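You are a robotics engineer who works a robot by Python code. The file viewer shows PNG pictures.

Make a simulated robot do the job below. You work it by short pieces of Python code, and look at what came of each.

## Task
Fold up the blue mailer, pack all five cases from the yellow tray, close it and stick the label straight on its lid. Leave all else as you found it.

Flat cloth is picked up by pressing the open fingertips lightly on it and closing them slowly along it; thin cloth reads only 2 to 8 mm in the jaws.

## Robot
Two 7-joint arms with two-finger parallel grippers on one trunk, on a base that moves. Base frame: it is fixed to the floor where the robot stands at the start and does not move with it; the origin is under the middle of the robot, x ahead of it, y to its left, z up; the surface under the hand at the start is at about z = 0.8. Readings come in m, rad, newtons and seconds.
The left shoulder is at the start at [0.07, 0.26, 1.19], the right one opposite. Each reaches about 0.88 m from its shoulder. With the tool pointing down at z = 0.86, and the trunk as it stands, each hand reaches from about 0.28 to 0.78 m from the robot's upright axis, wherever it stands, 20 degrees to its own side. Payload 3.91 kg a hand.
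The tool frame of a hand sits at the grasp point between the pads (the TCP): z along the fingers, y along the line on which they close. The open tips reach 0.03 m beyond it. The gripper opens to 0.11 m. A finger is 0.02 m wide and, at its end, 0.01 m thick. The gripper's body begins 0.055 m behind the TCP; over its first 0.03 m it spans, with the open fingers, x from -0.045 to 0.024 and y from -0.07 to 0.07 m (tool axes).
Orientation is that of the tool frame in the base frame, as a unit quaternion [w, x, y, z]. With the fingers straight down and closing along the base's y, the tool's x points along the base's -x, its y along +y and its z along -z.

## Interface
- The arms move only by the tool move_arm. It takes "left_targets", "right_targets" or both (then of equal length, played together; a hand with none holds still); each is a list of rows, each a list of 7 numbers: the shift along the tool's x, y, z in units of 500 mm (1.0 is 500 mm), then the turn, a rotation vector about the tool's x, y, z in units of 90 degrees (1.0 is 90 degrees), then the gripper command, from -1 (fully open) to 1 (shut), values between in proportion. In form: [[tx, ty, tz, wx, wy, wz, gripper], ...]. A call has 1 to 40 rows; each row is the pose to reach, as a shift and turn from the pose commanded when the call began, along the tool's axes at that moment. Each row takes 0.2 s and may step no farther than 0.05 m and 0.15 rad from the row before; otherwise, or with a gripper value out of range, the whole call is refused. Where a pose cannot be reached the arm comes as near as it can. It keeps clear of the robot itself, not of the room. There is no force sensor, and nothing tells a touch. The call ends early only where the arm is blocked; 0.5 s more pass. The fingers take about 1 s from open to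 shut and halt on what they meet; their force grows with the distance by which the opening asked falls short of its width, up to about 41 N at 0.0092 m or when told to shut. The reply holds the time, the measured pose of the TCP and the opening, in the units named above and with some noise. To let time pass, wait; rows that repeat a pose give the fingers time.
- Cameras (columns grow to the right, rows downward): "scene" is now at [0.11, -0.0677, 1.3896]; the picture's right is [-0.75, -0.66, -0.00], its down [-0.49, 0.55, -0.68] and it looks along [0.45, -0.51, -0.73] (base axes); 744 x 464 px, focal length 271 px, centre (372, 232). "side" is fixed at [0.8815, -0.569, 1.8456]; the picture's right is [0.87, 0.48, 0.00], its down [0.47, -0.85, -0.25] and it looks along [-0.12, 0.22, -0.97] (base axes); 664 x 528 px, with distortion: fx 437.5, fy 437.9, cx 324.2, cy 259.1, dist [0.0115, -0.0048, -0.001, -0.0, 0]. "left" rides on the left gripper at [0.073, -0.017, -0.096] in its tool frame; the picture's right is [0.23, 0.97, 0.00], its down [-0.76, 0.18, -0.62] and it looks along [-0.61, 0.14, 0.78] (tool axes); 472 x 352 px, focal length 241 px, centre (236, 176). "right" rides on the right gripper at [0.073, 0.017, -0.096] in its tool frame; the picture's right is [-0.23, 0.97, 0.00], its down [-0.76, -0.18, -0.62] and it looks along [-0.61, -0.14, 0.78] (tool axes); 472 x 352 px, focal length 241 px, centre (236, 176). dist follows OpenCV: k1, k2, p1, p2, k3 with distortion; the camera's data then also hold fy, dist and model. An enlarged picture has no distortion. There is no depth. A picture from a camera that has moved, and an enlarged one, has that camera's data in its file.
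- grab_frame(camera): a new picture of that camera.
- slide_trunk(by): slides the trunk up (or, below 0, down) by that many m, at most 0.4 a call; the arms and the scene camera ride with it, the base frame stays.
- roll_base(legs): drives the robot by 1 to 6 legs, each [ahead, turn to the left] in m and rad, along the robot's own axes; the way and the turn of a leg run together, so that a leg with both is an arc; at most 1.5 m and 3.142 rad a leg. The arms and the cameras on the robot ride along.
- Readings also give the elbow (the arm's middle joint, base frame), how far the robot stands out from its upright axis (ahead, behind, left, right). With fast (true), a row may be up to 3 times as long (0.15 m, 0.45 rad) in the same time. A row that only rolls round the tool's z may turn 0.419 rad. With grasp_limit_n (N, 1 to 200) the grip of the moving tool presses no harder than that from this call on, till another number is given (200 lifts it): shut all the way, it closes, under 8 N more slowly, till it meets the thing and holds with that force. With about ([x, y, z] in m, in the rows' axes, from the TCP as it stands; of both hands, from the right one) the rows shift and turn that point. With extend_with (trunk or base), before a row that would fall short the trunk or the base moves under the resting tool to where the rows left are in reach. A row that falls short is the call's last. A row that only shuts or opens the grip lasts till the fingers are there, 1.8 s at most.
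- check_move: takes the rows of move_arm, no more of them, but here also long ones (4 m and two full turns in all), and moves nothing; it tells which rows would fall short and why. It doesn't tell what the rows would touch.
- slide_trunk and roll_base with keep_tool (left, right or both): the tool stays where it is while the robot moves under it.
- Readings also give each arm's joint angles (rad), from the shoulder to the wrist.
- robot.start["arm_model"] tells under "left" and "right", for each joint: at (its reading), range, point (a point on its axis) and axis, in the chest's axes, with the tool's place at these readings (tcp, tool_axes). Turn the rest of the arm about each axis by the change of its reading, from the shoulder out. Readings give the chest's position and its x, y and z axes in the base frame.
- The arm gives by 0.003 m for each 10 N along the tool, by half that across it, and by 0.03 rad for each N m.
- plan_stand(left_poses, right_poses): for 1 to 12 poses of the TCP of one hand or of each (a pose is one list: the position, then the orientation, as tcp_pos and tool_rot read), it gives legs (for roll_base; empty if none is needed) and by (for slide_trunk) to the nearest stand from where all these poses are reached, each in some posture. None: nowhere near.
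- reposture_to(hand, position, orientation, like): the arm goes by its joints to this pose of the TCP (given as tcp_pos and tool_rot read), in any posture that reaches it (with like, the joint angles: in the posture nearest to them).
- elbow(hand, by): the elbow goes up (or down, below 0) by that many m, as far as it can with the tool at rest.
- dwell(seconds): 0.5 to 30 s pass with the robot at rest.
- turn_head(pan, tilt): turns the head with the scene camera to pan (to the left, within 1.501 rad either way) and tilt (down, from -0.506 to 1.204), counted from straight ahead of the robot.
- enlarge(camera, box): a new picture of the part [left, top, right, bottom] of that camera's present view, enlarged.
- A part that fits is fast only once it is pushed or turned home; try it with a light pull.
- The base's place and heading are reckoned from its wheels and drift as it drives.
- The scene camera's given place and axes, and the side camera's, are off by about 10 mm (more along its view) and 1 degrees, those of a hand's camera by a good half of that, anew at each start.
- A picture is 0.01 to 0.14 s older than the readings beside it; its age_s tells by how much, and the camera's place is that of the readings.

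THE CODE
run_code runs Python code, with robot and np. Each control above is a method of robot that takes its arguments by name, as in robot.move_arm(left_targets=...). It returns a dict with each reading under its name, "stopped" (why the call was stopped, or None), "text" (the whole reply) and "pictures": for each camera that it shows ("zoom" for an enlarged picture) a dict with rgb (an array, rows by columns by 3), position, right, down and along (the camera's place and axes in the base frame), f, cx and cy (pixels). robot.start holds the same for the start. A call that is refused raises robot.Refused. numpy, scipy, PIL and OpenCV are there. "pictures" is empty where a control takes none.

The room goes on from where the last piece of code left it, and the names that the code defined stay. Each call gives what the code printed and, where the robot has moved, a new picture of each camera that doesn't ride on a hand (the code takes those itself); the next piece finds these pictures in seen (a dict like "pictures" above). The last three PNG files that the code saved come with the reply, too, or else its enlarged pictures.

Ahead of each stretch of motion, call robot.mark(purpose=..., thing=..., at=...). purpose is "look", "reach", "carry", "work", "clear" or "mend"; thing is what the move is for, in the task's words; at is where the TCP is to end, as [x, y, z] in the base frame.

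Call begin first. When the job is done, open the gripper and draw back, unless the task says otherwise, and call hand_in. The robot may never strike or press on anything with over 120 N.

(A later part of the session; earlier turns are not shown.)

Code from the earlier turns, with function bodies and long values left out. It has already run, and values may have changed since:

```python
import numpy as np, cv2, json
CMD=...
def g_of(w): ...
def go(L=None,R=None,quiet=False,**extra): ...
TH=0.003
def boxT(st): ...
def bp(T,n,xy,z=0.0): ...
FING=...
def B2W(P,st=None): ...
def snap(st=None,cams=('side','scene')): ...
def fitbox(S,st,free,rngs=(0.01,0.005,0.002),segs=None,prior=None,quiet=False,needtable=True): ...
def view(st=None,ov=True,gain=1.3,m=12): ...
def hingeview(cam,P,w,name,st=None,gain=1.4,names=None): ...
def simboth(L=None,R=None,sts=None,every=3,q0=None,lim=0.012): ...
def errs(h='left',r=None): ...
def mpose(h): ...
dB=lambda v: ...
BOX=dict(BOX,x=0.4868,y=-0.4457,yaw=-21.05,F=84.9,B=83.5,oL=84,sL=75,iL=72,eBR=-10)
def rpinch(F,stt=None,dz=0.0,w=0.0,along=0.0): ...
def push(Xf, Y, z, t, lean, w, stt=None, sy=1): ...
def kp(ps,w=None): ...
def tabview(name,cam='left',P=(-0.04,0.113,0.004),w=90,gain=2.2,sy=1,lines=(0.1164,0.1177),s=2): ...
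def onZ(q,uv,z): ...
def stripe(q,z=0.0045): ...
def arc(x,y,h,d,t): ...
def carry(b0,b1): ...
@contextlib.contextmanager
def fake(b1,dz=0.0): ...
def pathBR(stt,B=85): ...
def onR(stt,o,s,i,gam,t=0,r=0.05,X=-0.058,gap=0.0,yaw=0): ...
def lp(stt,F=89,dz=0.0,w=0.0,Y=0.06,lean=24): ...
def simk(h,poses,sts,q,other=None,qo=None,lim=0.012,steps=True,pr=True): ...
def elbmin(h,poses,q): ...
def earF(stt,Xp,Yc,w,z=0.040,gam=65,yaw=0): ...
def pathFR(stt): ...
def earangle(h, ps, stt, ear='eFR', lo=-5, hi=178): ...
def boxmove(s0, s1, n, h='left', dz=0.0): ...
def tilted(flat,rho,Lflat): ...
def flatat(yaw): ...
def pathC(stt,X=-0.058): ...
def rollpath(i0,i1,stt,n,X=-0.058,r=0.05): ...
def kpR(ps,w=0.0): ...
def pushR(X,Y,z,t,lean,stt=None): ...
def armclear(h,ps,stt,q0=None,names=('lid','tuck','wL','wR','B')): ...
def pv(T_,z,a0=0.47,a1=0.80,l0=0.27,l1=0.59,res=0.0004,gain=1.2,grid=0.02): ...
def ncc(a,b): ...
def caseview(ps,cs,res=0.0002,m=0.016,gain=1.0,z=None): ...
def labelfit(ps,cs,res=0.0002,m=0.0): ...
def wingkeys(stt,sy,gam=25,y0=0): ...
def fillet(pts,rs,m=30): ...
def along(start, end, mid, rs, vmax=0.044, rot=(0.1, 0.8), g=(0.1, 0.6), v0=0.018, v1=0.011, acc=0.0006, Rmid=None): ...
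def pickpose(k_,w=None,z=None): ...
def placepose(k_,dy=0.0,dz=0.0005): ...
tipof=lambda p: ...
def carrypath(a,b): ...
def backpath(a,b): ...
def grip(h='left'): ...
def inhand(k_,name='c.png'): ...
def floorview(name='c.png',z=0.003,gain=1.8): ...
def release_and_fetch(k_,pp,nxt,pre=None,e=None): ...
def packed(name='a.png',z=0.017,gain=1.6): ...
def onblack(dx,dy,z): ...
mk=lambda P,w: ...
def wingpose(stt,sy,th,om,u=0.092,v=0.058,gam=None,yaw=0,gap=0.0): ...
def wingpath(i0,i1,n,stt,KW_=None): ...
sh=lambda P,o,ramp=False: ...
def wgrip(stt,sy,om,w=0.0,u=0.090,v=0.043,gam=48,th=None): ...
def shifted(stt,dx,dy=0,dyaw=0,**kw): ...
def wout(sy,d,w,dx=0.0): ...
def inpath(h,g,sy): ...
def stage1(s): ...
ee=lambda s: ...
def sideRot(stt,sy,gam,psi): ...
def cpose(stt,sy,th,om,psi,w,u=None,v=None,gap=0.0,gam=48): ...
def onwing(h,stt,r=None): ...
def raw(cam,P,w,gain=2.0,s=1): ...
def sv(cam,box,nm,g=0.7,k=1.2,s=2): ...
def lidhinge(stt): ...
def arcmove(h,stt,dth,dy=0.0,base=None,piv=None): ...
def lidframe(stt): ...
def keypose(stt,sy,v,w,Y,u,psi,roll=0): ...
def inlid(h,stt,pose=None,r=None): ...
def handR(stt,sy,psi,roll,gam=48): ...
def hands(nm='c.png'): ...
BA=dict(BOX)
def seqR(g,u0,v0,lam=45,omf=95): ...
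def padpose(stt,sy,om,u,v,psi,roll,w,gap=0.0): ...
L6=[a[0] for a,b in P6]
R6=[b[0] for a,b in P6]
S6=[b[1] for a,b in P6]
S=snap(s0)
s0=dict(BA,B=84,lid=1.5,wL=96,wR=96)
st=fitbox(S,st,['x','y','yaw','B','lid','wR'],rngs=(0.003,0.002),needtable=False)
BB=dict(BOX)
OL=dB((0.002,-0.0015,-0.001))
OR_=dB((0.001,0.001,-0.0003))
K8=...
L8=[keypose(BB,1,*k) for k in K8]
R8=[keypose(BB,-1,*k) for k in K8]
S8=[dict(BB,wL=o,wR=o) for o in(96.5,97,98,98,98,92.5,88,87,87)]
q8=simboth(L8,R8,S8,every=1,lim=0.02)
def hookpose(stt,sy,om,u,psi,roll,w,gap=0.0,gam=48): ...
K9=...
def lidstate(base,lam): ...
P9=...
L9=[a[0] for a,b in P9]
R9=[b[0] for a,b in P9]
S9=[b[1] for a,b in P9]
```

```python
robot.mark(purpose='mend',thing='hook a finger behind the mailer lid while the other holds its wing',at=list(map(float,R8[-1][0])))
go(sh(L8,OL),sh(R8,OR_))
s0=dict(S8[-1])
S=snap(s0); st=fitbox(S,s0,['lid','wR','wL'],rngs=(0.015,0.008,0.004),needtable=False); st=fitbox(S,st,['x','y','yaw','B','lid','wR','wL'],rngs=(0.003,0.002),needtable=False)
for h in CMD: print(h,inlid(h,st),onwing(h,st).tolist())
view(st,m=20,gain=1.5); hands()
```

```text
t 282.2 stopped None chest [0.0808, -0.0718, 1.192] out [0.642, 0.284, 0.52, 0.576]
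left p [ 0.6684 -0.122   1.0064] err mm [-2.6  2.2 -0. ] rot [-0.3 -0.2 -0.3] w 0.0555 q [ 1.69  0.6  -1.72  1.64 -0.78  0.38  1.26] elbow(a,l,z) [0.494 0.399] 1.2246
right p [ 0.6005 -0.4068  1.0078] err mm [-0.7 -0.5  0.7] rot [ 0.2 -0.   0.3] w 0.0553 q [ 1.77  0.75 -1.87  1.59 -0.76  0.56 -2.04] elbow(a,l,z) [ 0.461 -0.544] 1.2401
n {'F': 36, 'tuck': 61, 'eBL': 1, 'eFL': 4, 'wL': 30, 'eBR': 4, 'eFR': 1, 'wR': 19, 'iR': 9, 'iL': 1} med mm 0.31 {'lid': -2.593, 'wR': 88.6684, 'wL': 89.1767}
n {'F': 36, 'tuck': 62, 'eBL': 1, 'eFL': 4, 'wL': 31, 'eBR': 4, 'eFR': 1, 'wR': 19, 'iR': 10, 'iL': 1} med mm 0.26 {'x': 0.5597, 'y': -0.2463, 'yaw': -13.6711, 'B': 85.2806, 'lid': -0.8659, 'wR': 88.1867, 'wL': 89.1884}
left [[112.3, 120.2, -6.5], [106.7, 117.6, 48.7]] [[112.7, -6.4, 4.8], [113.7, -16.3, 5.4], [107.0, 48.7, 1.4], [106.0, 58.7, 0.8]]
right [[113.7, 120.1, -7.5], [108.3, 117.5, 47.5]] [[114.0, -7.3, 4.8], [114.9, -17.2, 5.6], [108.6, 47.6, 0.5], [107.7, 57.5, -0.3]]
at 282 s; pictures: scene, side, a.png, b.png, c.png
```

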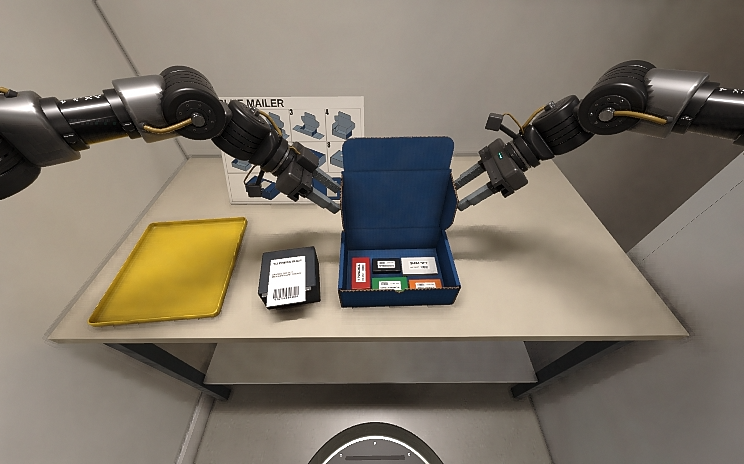

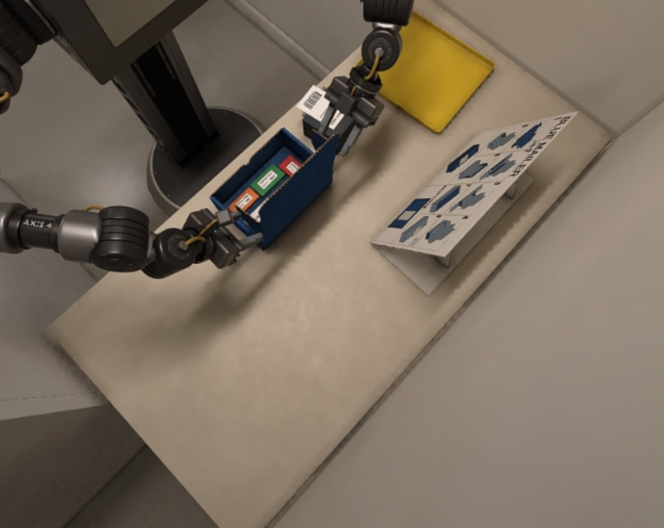

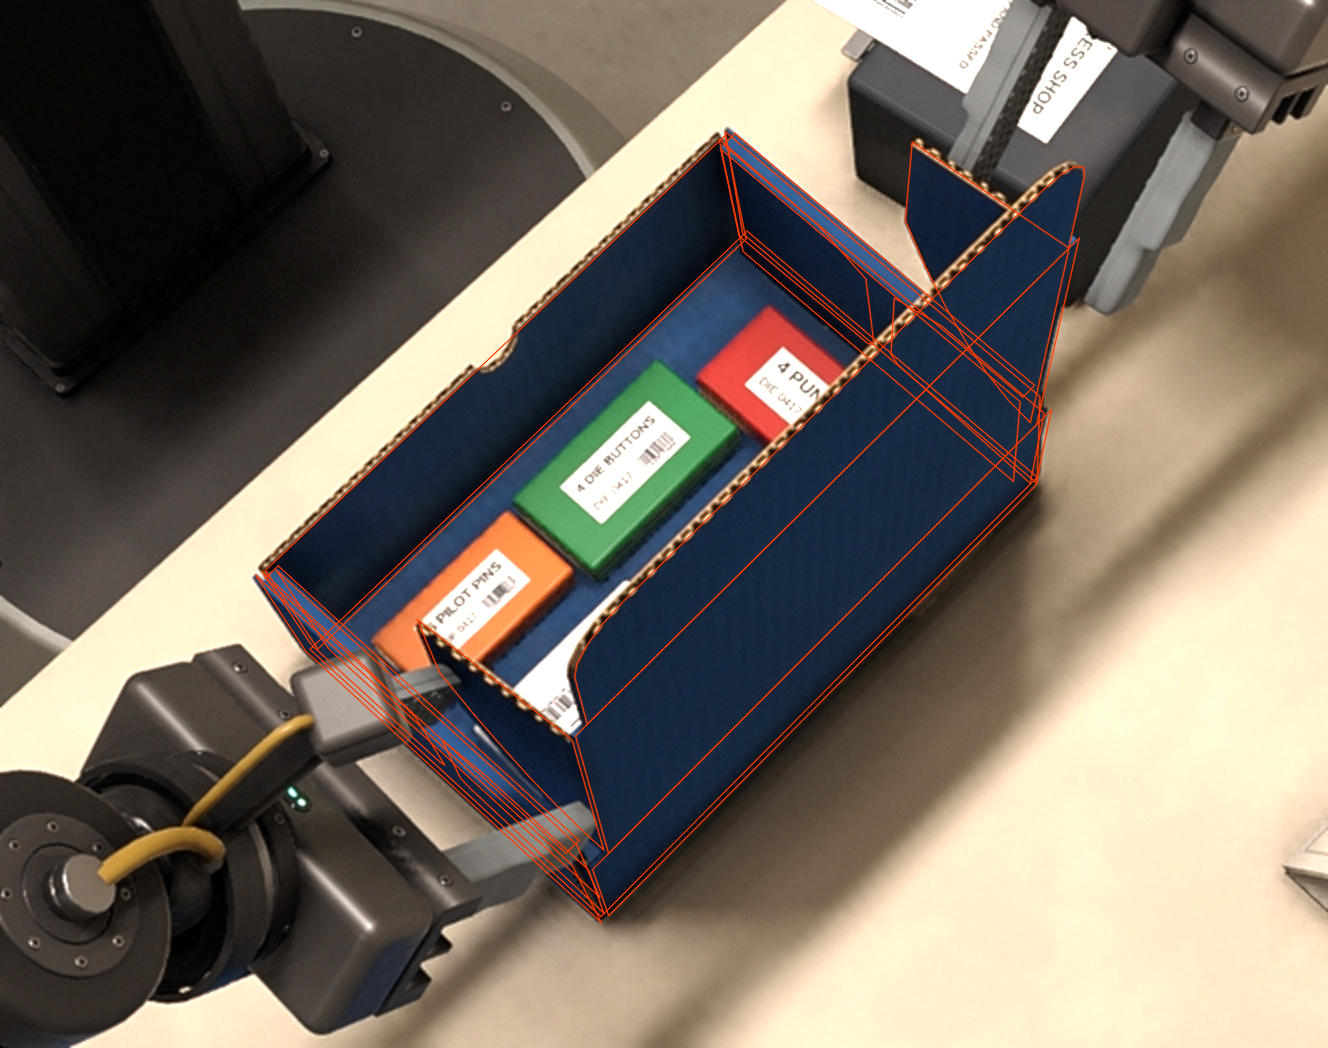

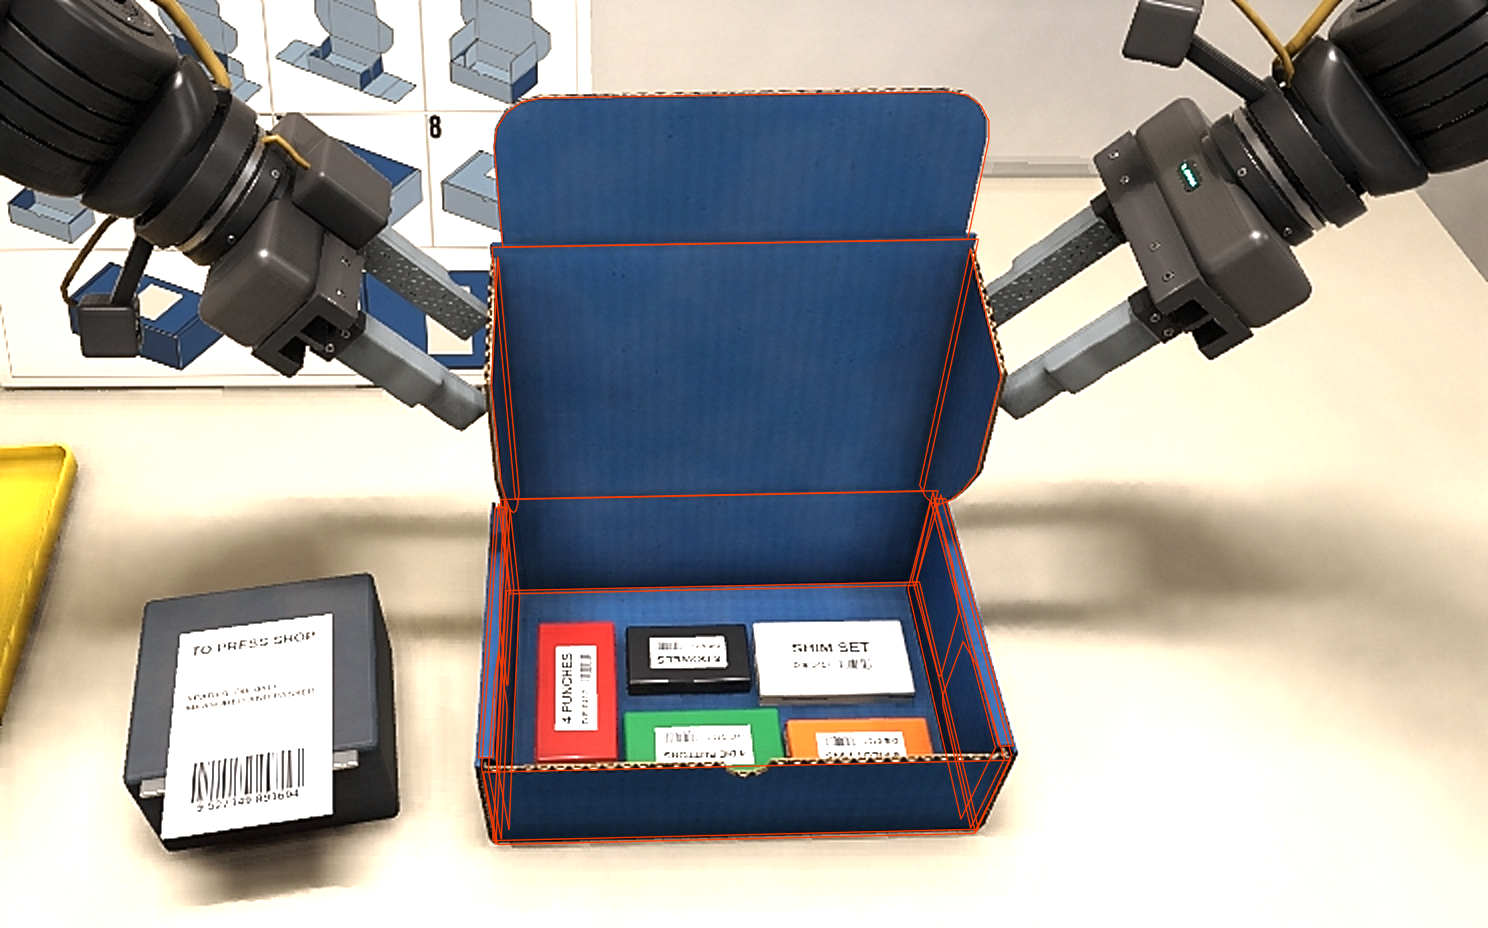

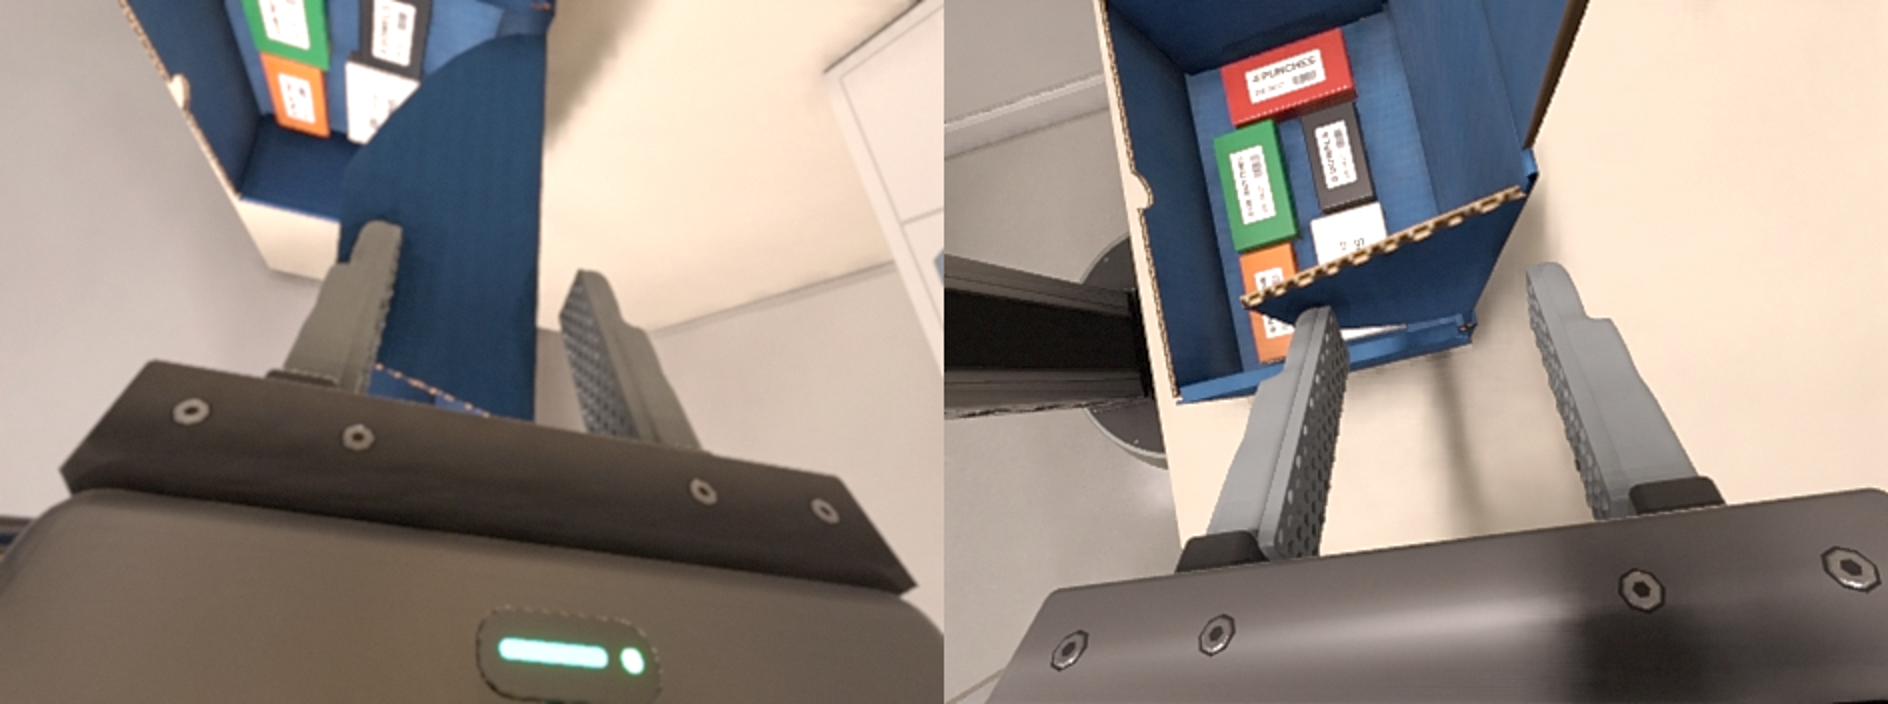

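```python
BOX.update(st); BB=dict(BOX); l0=180-BB['B']-BB['lid']
OL=dB((0.002,-0.002,-0.0005)); OR_=dB((0.001,0.0007,-0.0003))
K9=[(l0,91.5,-4,0,0.055,0.006),(l0,95,-10,0,0.052,0.003),(91,96.5,-12,1,0.048,0),(84,96.5,-12,4,0.048,0),(77,96.5,-12,7.5,0.048,0),(72,96.5,-12,10,0.048,0)]
P9=[[hookpose(lidstate(BB,lam),sy,om,0.113-max(0,(88-lam)-ro)*0.0003,psi,ro,w,gp) for sy in(1,-1)] for lam,om,psi,ro,w,gp in K9]
L9=[a[0] for a,b in P9]; R9=[b[0] for a,b in P9]; S9=[b[1] for a,b in P9]
robot.mark(purpose='work',thing='lower the mailer lid with its wings inside the walls',at=list(map(float,R9[-1][0])))
go(sh(L9,OL),sh(R9,OR_))
s0=dict(S9[-1])
S=snap(s0); st=fitbox(S,s0,['x','y','lid'],rngs=(0.02,0.01,0.004),needtable=False); st=fitbox(S,st,['x','y','yaw','B','lid','wR'],rngs=(0.003,0.002),needtable=False)
for h in CMD: print(h,inlid(h,st),onwing(h,st).tolist())
view(st,m=20,gain=1.5); hands()
```

```text
t 283.9 stopped None chest [0.0802, -0.0717, 1.1913] out [0.6, 0.284, 0.523, 0.588]
left p [ 0.617  -0.1255  0.9997] err mm [-3.6  1.5  1.6] rot [-0.2 -0.2 -0.2] w 0.0488 q [ 1.71  0.61 -1.76  1.81 -0.74  0.31  1.07] elbow(a,l,z) [0.49  0.406] 1.2295
right p [ 0.5566 -0.3821  0.9986] err mm [-1.1 -0.8  0.3] rot [ 0.1 -0.2  0.1] w 0.0489 q [ 1.8   0.8  -1.9   1.78 -0.73  0.48 -2.25] elbow(a,l,z) [ 0.451 -0.557] 1.2429
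n {'F': 24, 'tuck': 46, 'wL': 1, 'iL': 5, 'eBR': 2, 'eFR': 4, 'wR': 6, 'iR': 3, 'eBL': 4, 'eFL': 10} med mm 0.53 {'x': 0.5601, 'y': -0.2411, 'lid': 18.4579}
n {'tuck': 44, 'wL': 2, 'iL': 8, 'eBR': 2, 'eFR': 4, 'wR': 5, 'F': 21, 'eBL': 4, 'eFL': 11, 'iR': 2} med mm 0.24 {'x': 0.5608, 'y': -0.2398, 'yaw': -13.5975, 'B': 91.0245, 'lid': 16.4786, 'wR': 95.9783}
left [[112.1, 92.2, -2.0], [118.1, 102.6, 45.3]] [[112.4, 0.5, -23.4], [111.2, -8.9, -26.6], [118.4, 46.3, -7.7], [119.6, 55.7, -4.5]]
right [[110.5, 107.2, -3.4], [116.6, 117.4, 44.0]] [[110.8, -2.6, -8.6], [109.6, -12.1, -11.7], [116.9, 43.5, 6.5], [118.2, 52.9, 9.6]]
at 284 s; pictures: scene, side, a.png, b.png, c.png
```

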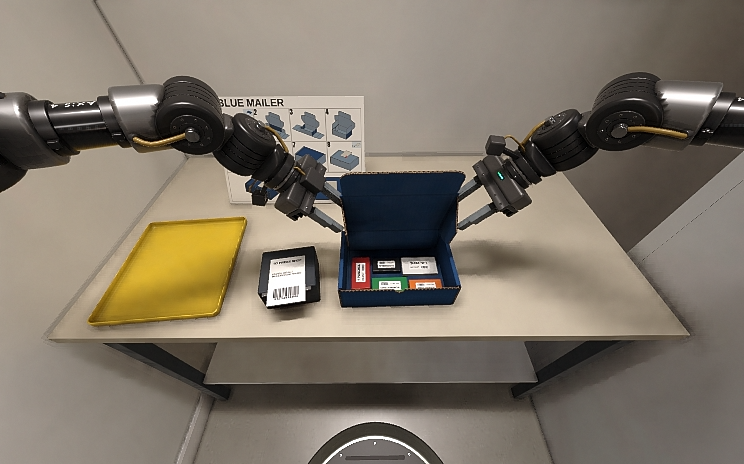

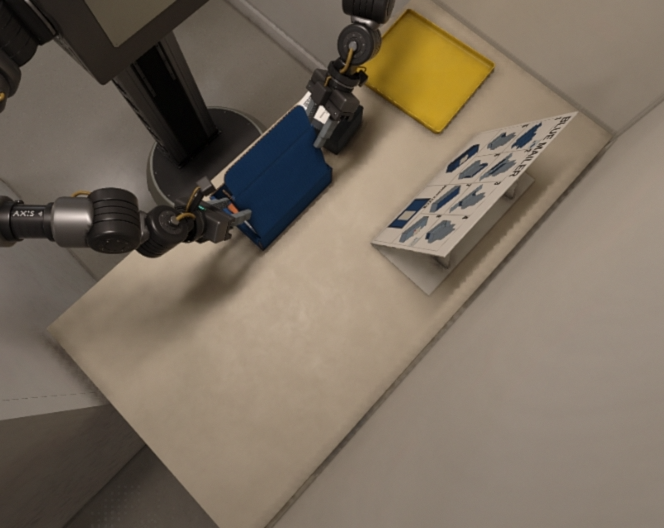

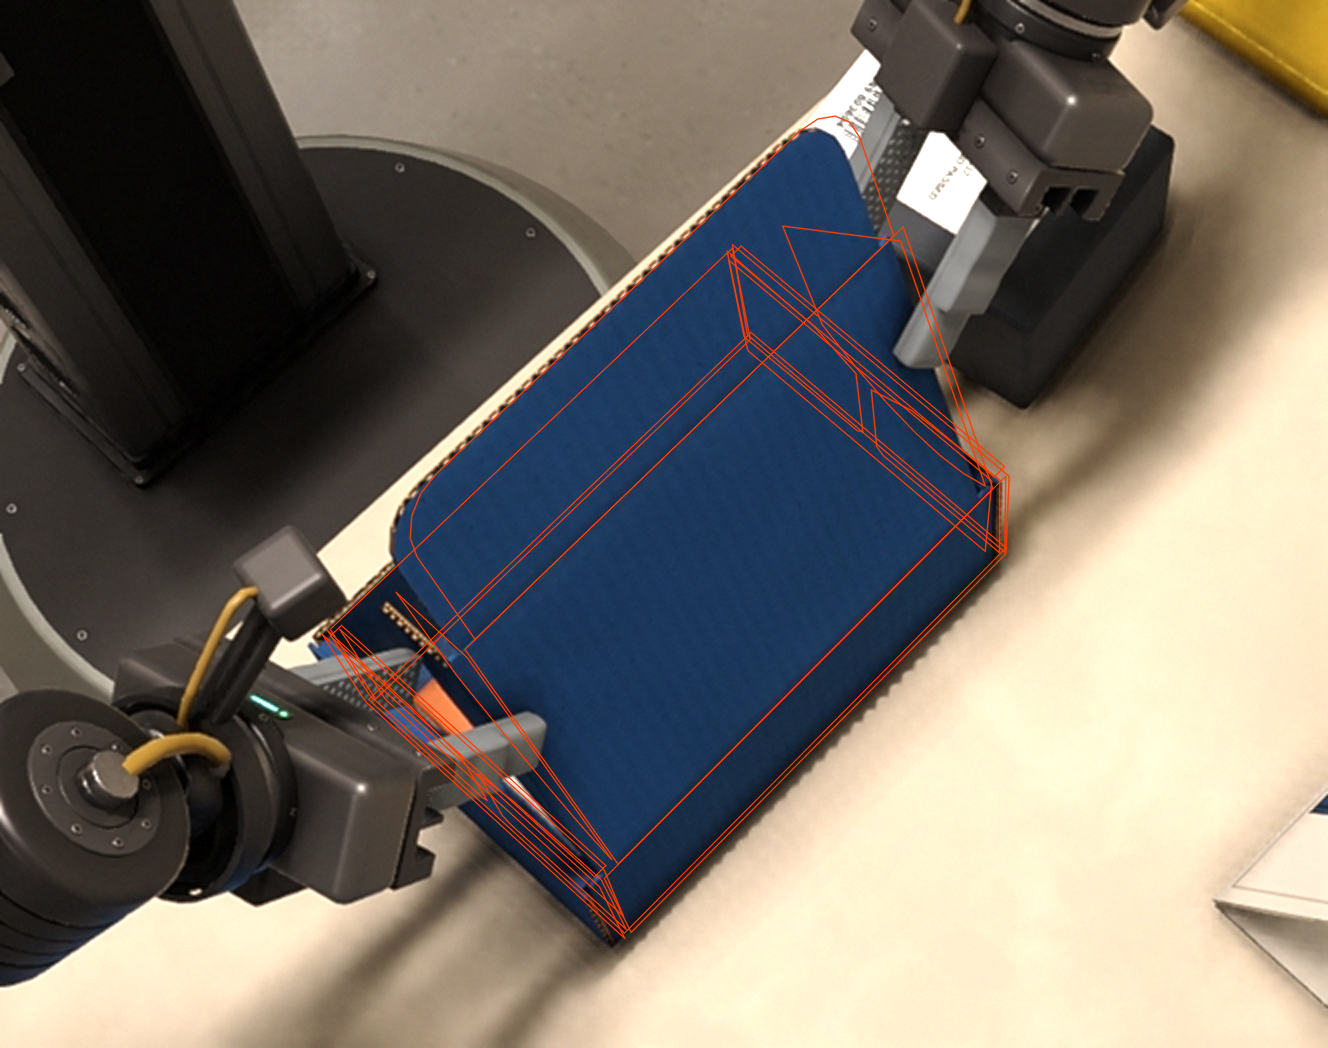

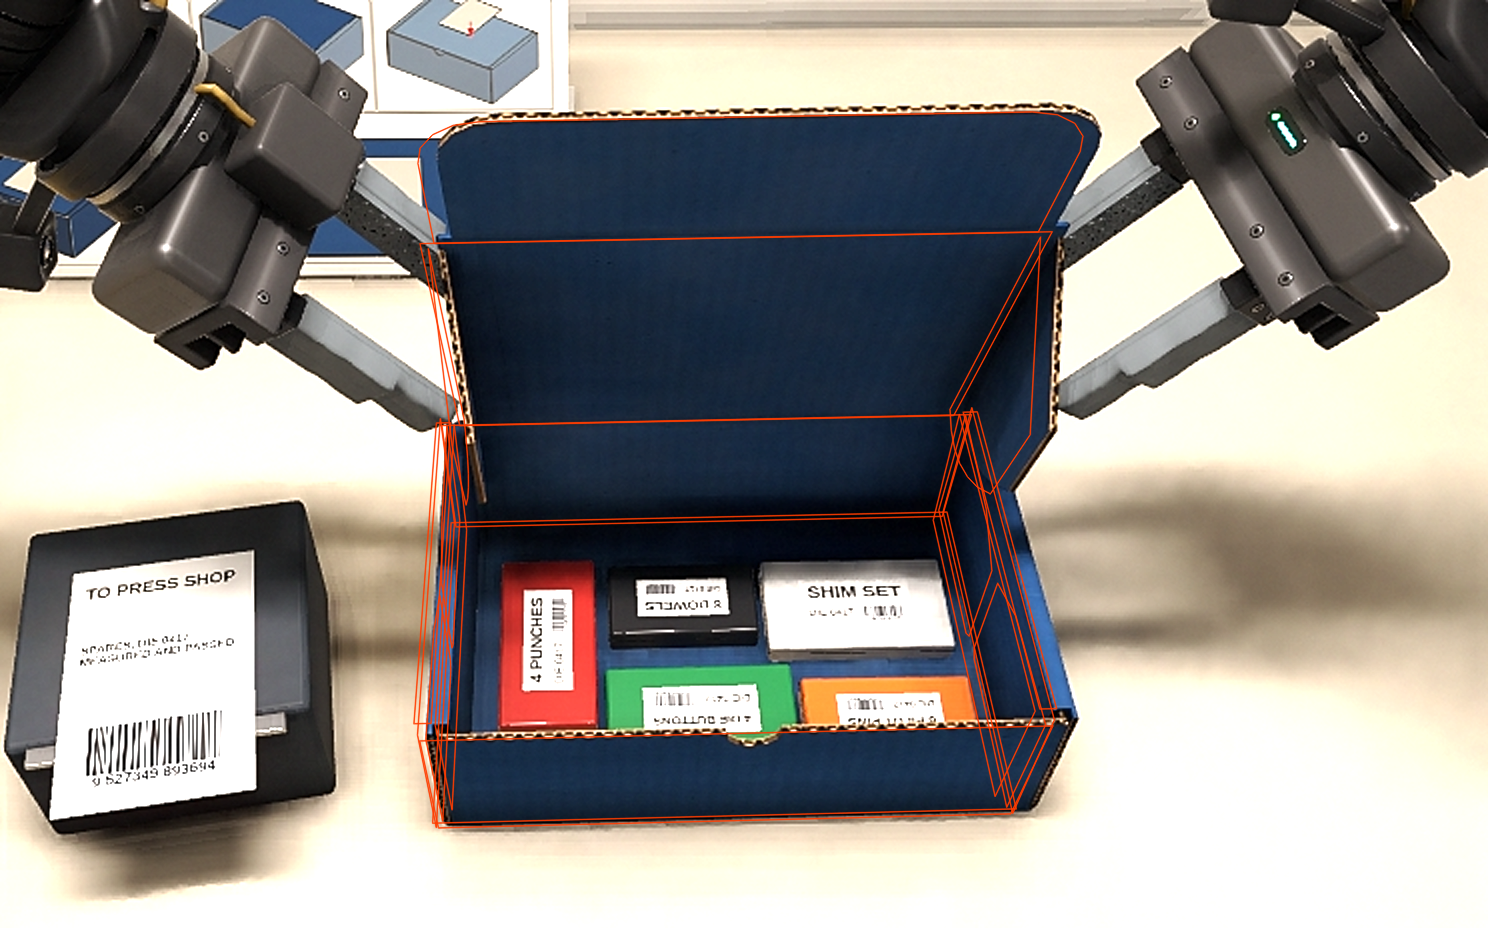

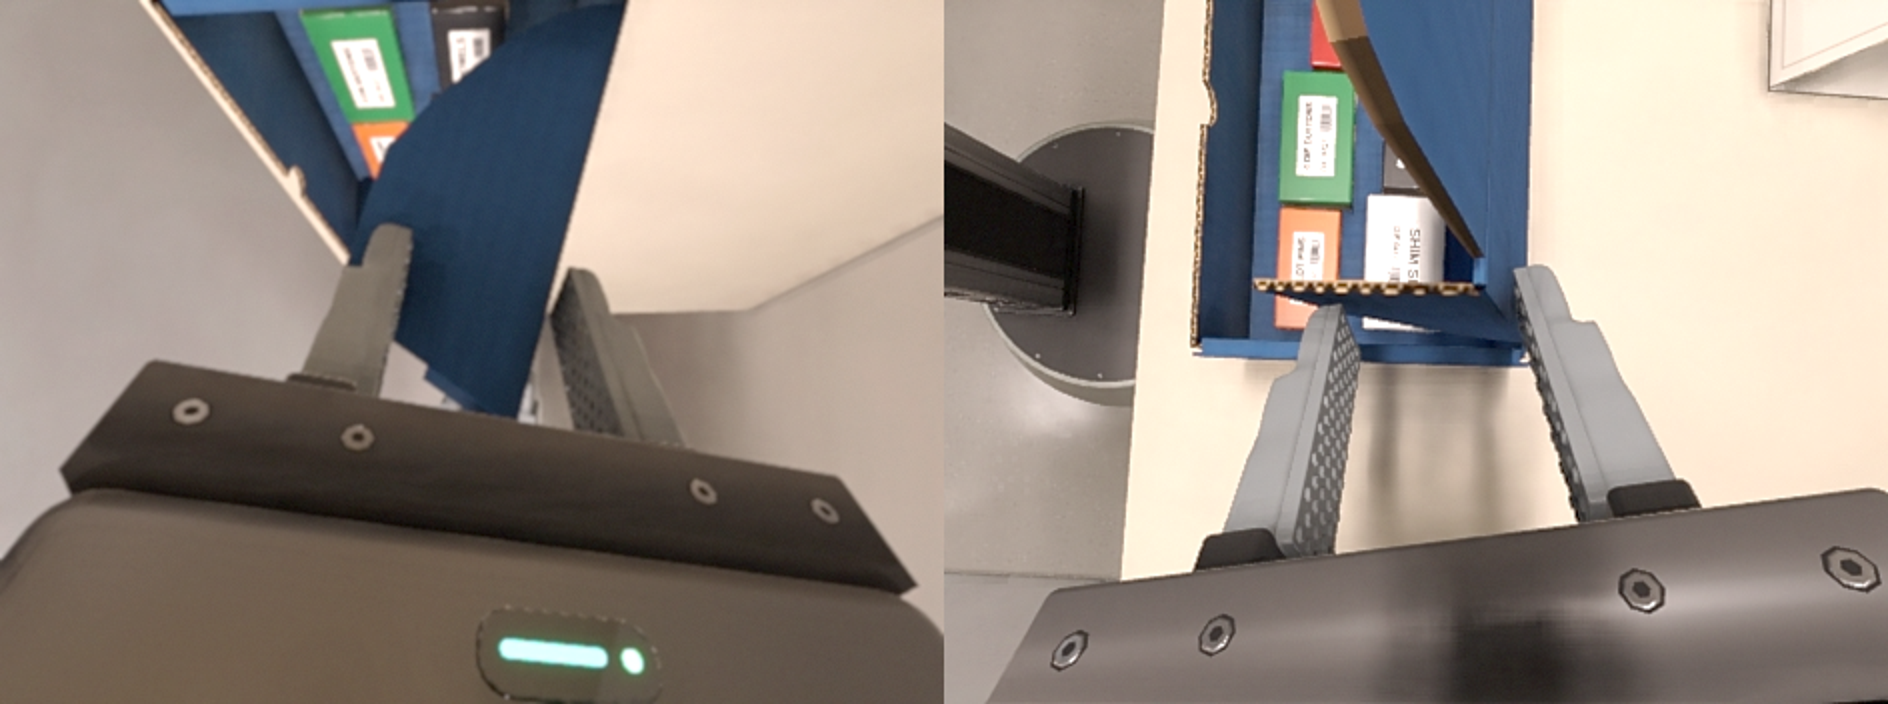

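```python
st=fitbox(S,s0,['lid'],rngs=(0.005,0.003),needtable=False); st=fitbox(S,st,['x','y','yaw','B','lid','tuck','wR','wL'],rngs=(0.003,0.002),needtable=False)
for h in CMD: print(h,inlid(h,st),onwing(h,st).tolist())
view(st,m=20,gain=1.5)
BC=dict(st,tuck=0)
K10=[(66,96.5,-12,13),(58,96.5,-12,17),(50,96,-12,21),(43,95,-12,25),(38,94,-12,27.5),(36,93.5,-12,28.5)]
P10=[[hookpose(lidstate(BC,lam),sy,om,0.113-max(0,(88-lam)-ro)*0.0003,psi,ro,0.048,0) for sy in(1,-1)] for lam,om,psi,ro in K10]
L10=[a[0] for a,b in P10]; R10=[b[0] for a,b in P10]; S10=[b[1] for a,b in P10]
q10=simboth(L10,R10,S10,every=1,lim=0.02)
```

```text
n {'F': 27, 'tuck': 54, 'eBR': 2, 'iR': 4, 'eFL': 3, 'wL': 1, 'wR': 11} med mm 0.76 {'lid': 18.6974}
n {'F': 27, 'tuck': 50, 'iL': 1, 'eBR': 4, 'iR': 5, 'eFL': 4, 'wL': 2, 'wR': 12} med mm 0.23 {'x': 0.5594, 'y': -0.2455, 'yaw': -13.4077, 'B': 91.1528, 'lid': 16.8057, 'tuck': -1.4931, 'wR': 95.9087, 'wL': 99.0185}
left [[111.9, 97.9, -3.4], [118.3, 108.4, 43.8]] [[112.2, -0.8, -18.0], [110.9, -10.0, -21.7], [118.6, 44.2, -0.2], [119.9, 53.4, 3.5]]
right [[110.5, 101.6, -4.1], [117.0, 111.6, 43.3]] [[110.9, -2.8, -14.3], [109.5, -12.3, -17.3], [117.3, 43.3, 0.6], [118.7, 52.7, 3.6]]
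0  hh 0.197  l q[ 1.7  0.6 -1.8  1.9 -0.7  0.2  1.1] {'f+:lid': 0.0, 'f+:wL': 1.8, 'f-:wL': 0.0} r q[ 1.8  0.8 -1.9  1.9 -0.7  0.4 -2.3] {'f+:lid': 0.0, 'f+:wR': 1.8, 'f-:wR': 0.0}
1  hh 0.197  l q[ 1.7  0.7 -1.8  2.  -0.7  0.1  1.1] {'f+:lid': 0.0, 'f+:wL': 1.4, 'f-:wL': 0.0} r q[ 1.8  0.9 -1.9  2.  -0.7  0.3 -2.3] WALL -0.659 {'f+:lid': 0.0, 'f+:wR': 1.4, 'f-:wR': 0.0}
2  hh 0.198  l q[ 1.7  0.7 -1.8  2.1 -0.7 -0.   1. ] {'f+:lid': -0.0, 'f+:wL': 1.5, 'f-:wL': -0.0} r q[ 1.7  0.9 -1.9  2.  -0.6  0.2 -2.3] WALL -0.669 {'f+:lid': -0.0, 'f+:wR': 1.5, 'f-:wR': -0.0}
3  hh 0.200  l q[ 1.6  0.7 -1.8  2.1 -0.6 -0.1  1. ] {'f+:lid': -0.3, 'f+:wL': 1.3, 'f-:wL': 0.0} r q[ 1.7  0.9 -1.9  2.1 -0.6  0.1 -2.4] WALL -0.677 {'f+:lid': -0.3, 'f+:wR': 1.3, 'f-:wR': 0.0}
4  hh 0.201  l q[ 1.6  0.7 -1.8  2.2 -0.6 -0.2  0.9] {'f+:lid': 0.0, 'f+:wL': 1.3, 'f-:wL': -0.0} r q[ 1.7  1.  -1.9  2.1 -0.6  0.  -2.4] WALL -0.682 {'f+:lid': 0.0, 'f+:wR': 1.3, 'f-:wR': -0.0}
5  hh 0.202  l q[ 1.6  0.7 -1.8  2.2 -0.6 -0.2  0.9] ENV 0.058 {'f+:lid': 0.0, 'f+:wL': 1.3, 'f-:wL': 0.0} r q[ 1.7  1.  -1.9  2.1 -0.5  0.  -2.4] WALL -0.683 {'f+:lid': 0.0, 'f+:wR': 1.3, 'f-:wR': 0.0}
at 284 s; pictures: a.png, b.png
```

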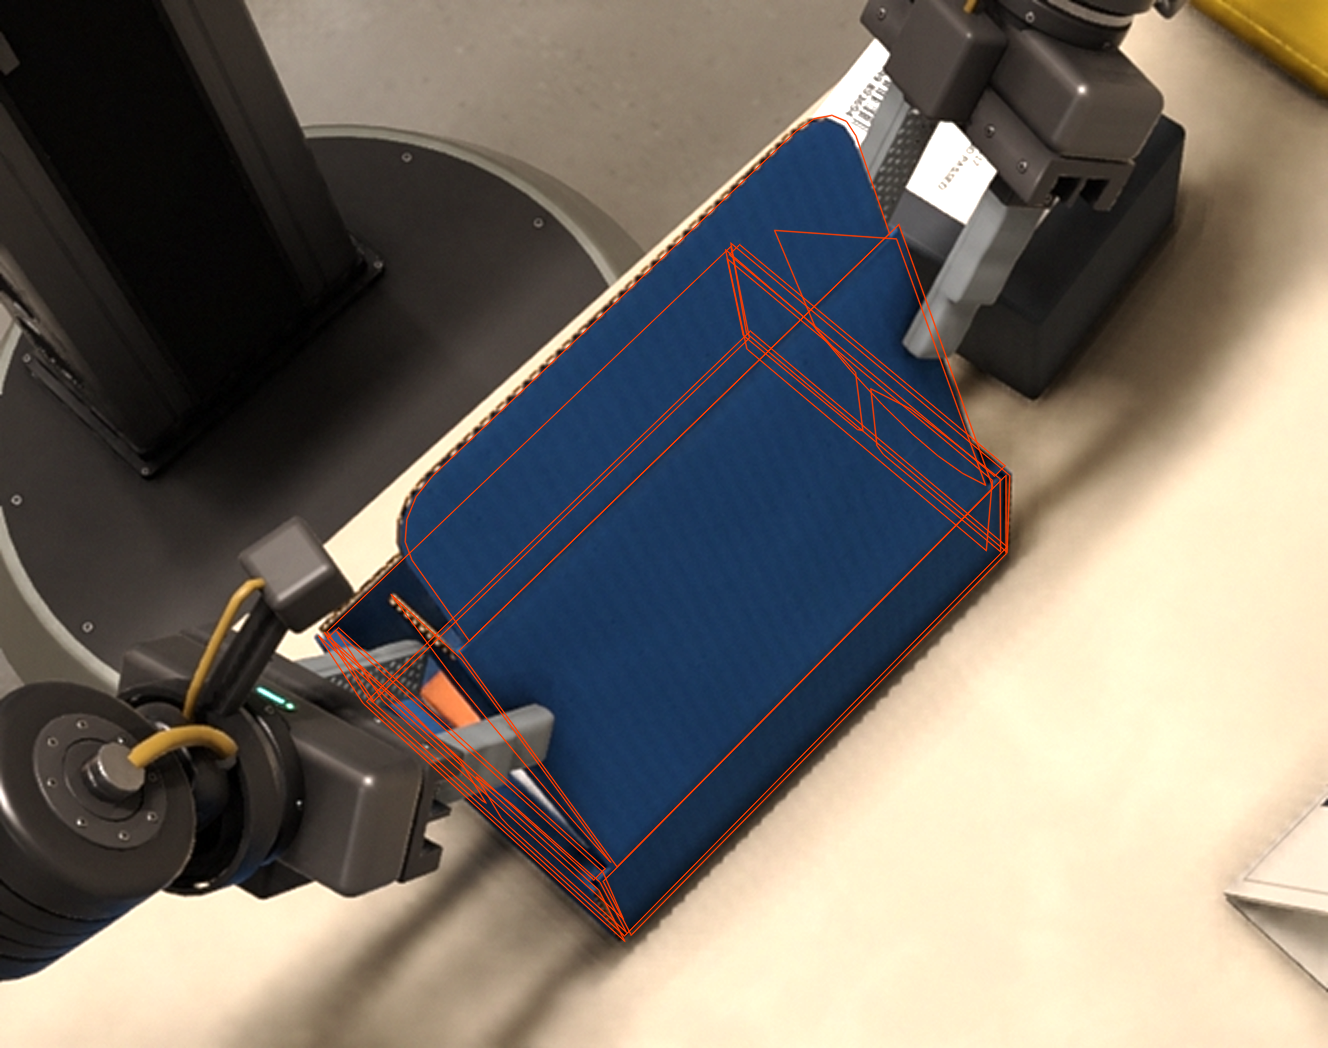

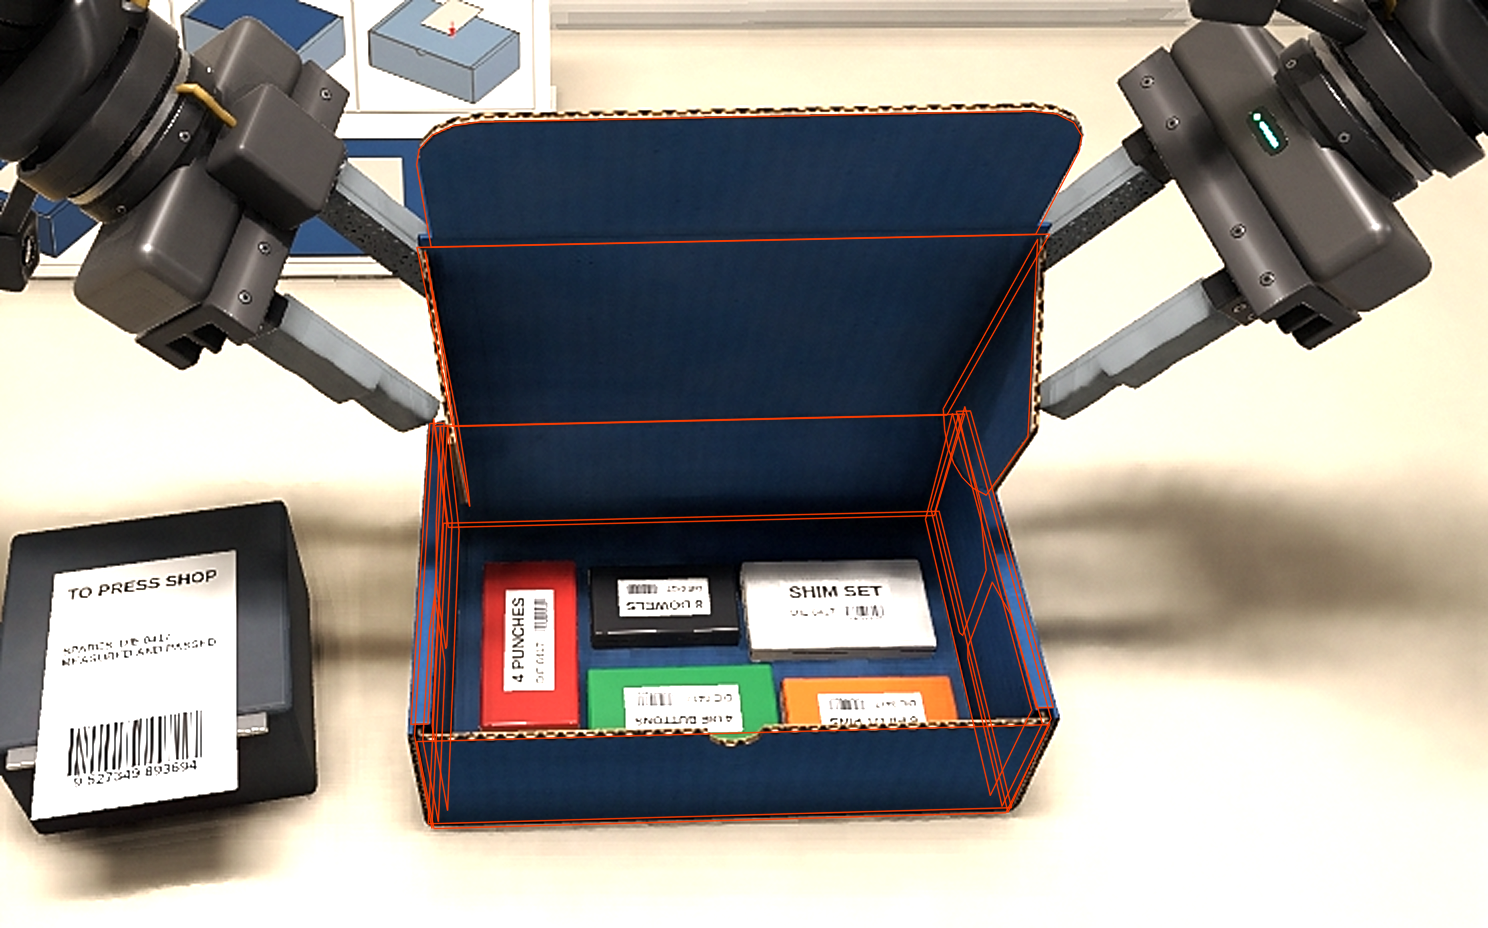

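```python
BOX.update(BC)
K10=[(67,96.5,-12,12.5),(59,96.5,-12,16.5),(51,96,-12,20.5),(44,95,-12,24.5),(39,94.5,-12,27),(37.5,94,-12,28)]
P10=[[hookpose(lidstate(BC,lam),sy,om,0.112-max(0,(88-lam)-ro)*0.0003,psi,ro,0.048,0.0015) for sy in(1,-1)] for lam,om,psi,ro in K10]
L10=[a[0] for a,b in P10]; R10=[b[0] for a,b in P10]; S10=[b[1] for a,b in P10]
OL=dB((0.0025,-0.0015,-0.001))
robot.mark(purpose='work',thing='lower the mailer lid with its wings inside the walls',at=list(map(float,R10[-1][0])))
go(sh(L10,OL),sh(R10,OR_))
s0=dict(S10[-1])
S=snap(s0); st=fitbox(S,s0,['lid'],rngs=(0.008,0.004),needtable=False); st=fitbox(S,st,['x','y','yaw','B','lid','tuck'],rngs=(0.003,0.002),needtable=False)
for h in CMD: print(h,inlid(h,st),onwing(h,st).tolist())
view(st,m=20,gain=1.5); hands()
```

```text
t 285.3 stopped None chest [0.0803, -0.0716, 1.1912] out [0.533, 0.284, 0.558, 0.629]
left p [ 0.5675 -0.1095  0.9529] err mm [-2.2  1.4  0.4] rot [-0.5 -0.2  0. ] w 0.0485 q [ 1.59  0.72 -1.78  2.16 -0.62 -0.22  0.92] elbow(a,l,z) [0.468 0.439] 1.1875
right p [ 0.5049 -0.372   0.9536] err mm [-1.3 -1.4  0.4] rot [ 0.  -0.1  0.2] w 0.0485 q [ 1.68  0.97 -1.91  2.13 -0.56  0.02 -2.44] elbow(a,l,z) [ 0.409 -0.602] 1.2073
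n {'F': 1, 'tuck': 42, 'eBR': 5, 'wR': 13, 'iR': 6, 'eBL': 2, 'eFL': 2, 'wL': 1} med mm 0.86 {'lid': 49.7461}
n {'F': 13, 'tuck': 40, 'iL': 1, 'eBR': 4, 'wR': 10, 'iR': 4, 'eFL': 4, 'wL': 1} med mm 0.50 {'x': 0.5551, 'y': -0.2436, 'yaw': -12.899, 'B': 86.9115, 'lid': 54.2481, 'tuck': -0.1498}
left [[105.2, 101.3, -2.7], [123.5, 111.5, 41.1]] [[105.5, -1.7, -14.4], [101.7, -10.6, -17.1], [123.8, 41.1, -1.1], [127.6, 50.0, 1.6]]
right [[107.0, 104.5, -1.7], [125.6, 114.4, 42.0]] [[107.3, -1.0, -11.1], [103.5, -9.9, -13.7], [125.9, 41.9, 1.8], [129.8, 50.7, 4.5]]
at 285 s; pictures: scene, side, a.png, b.png, c.png
```

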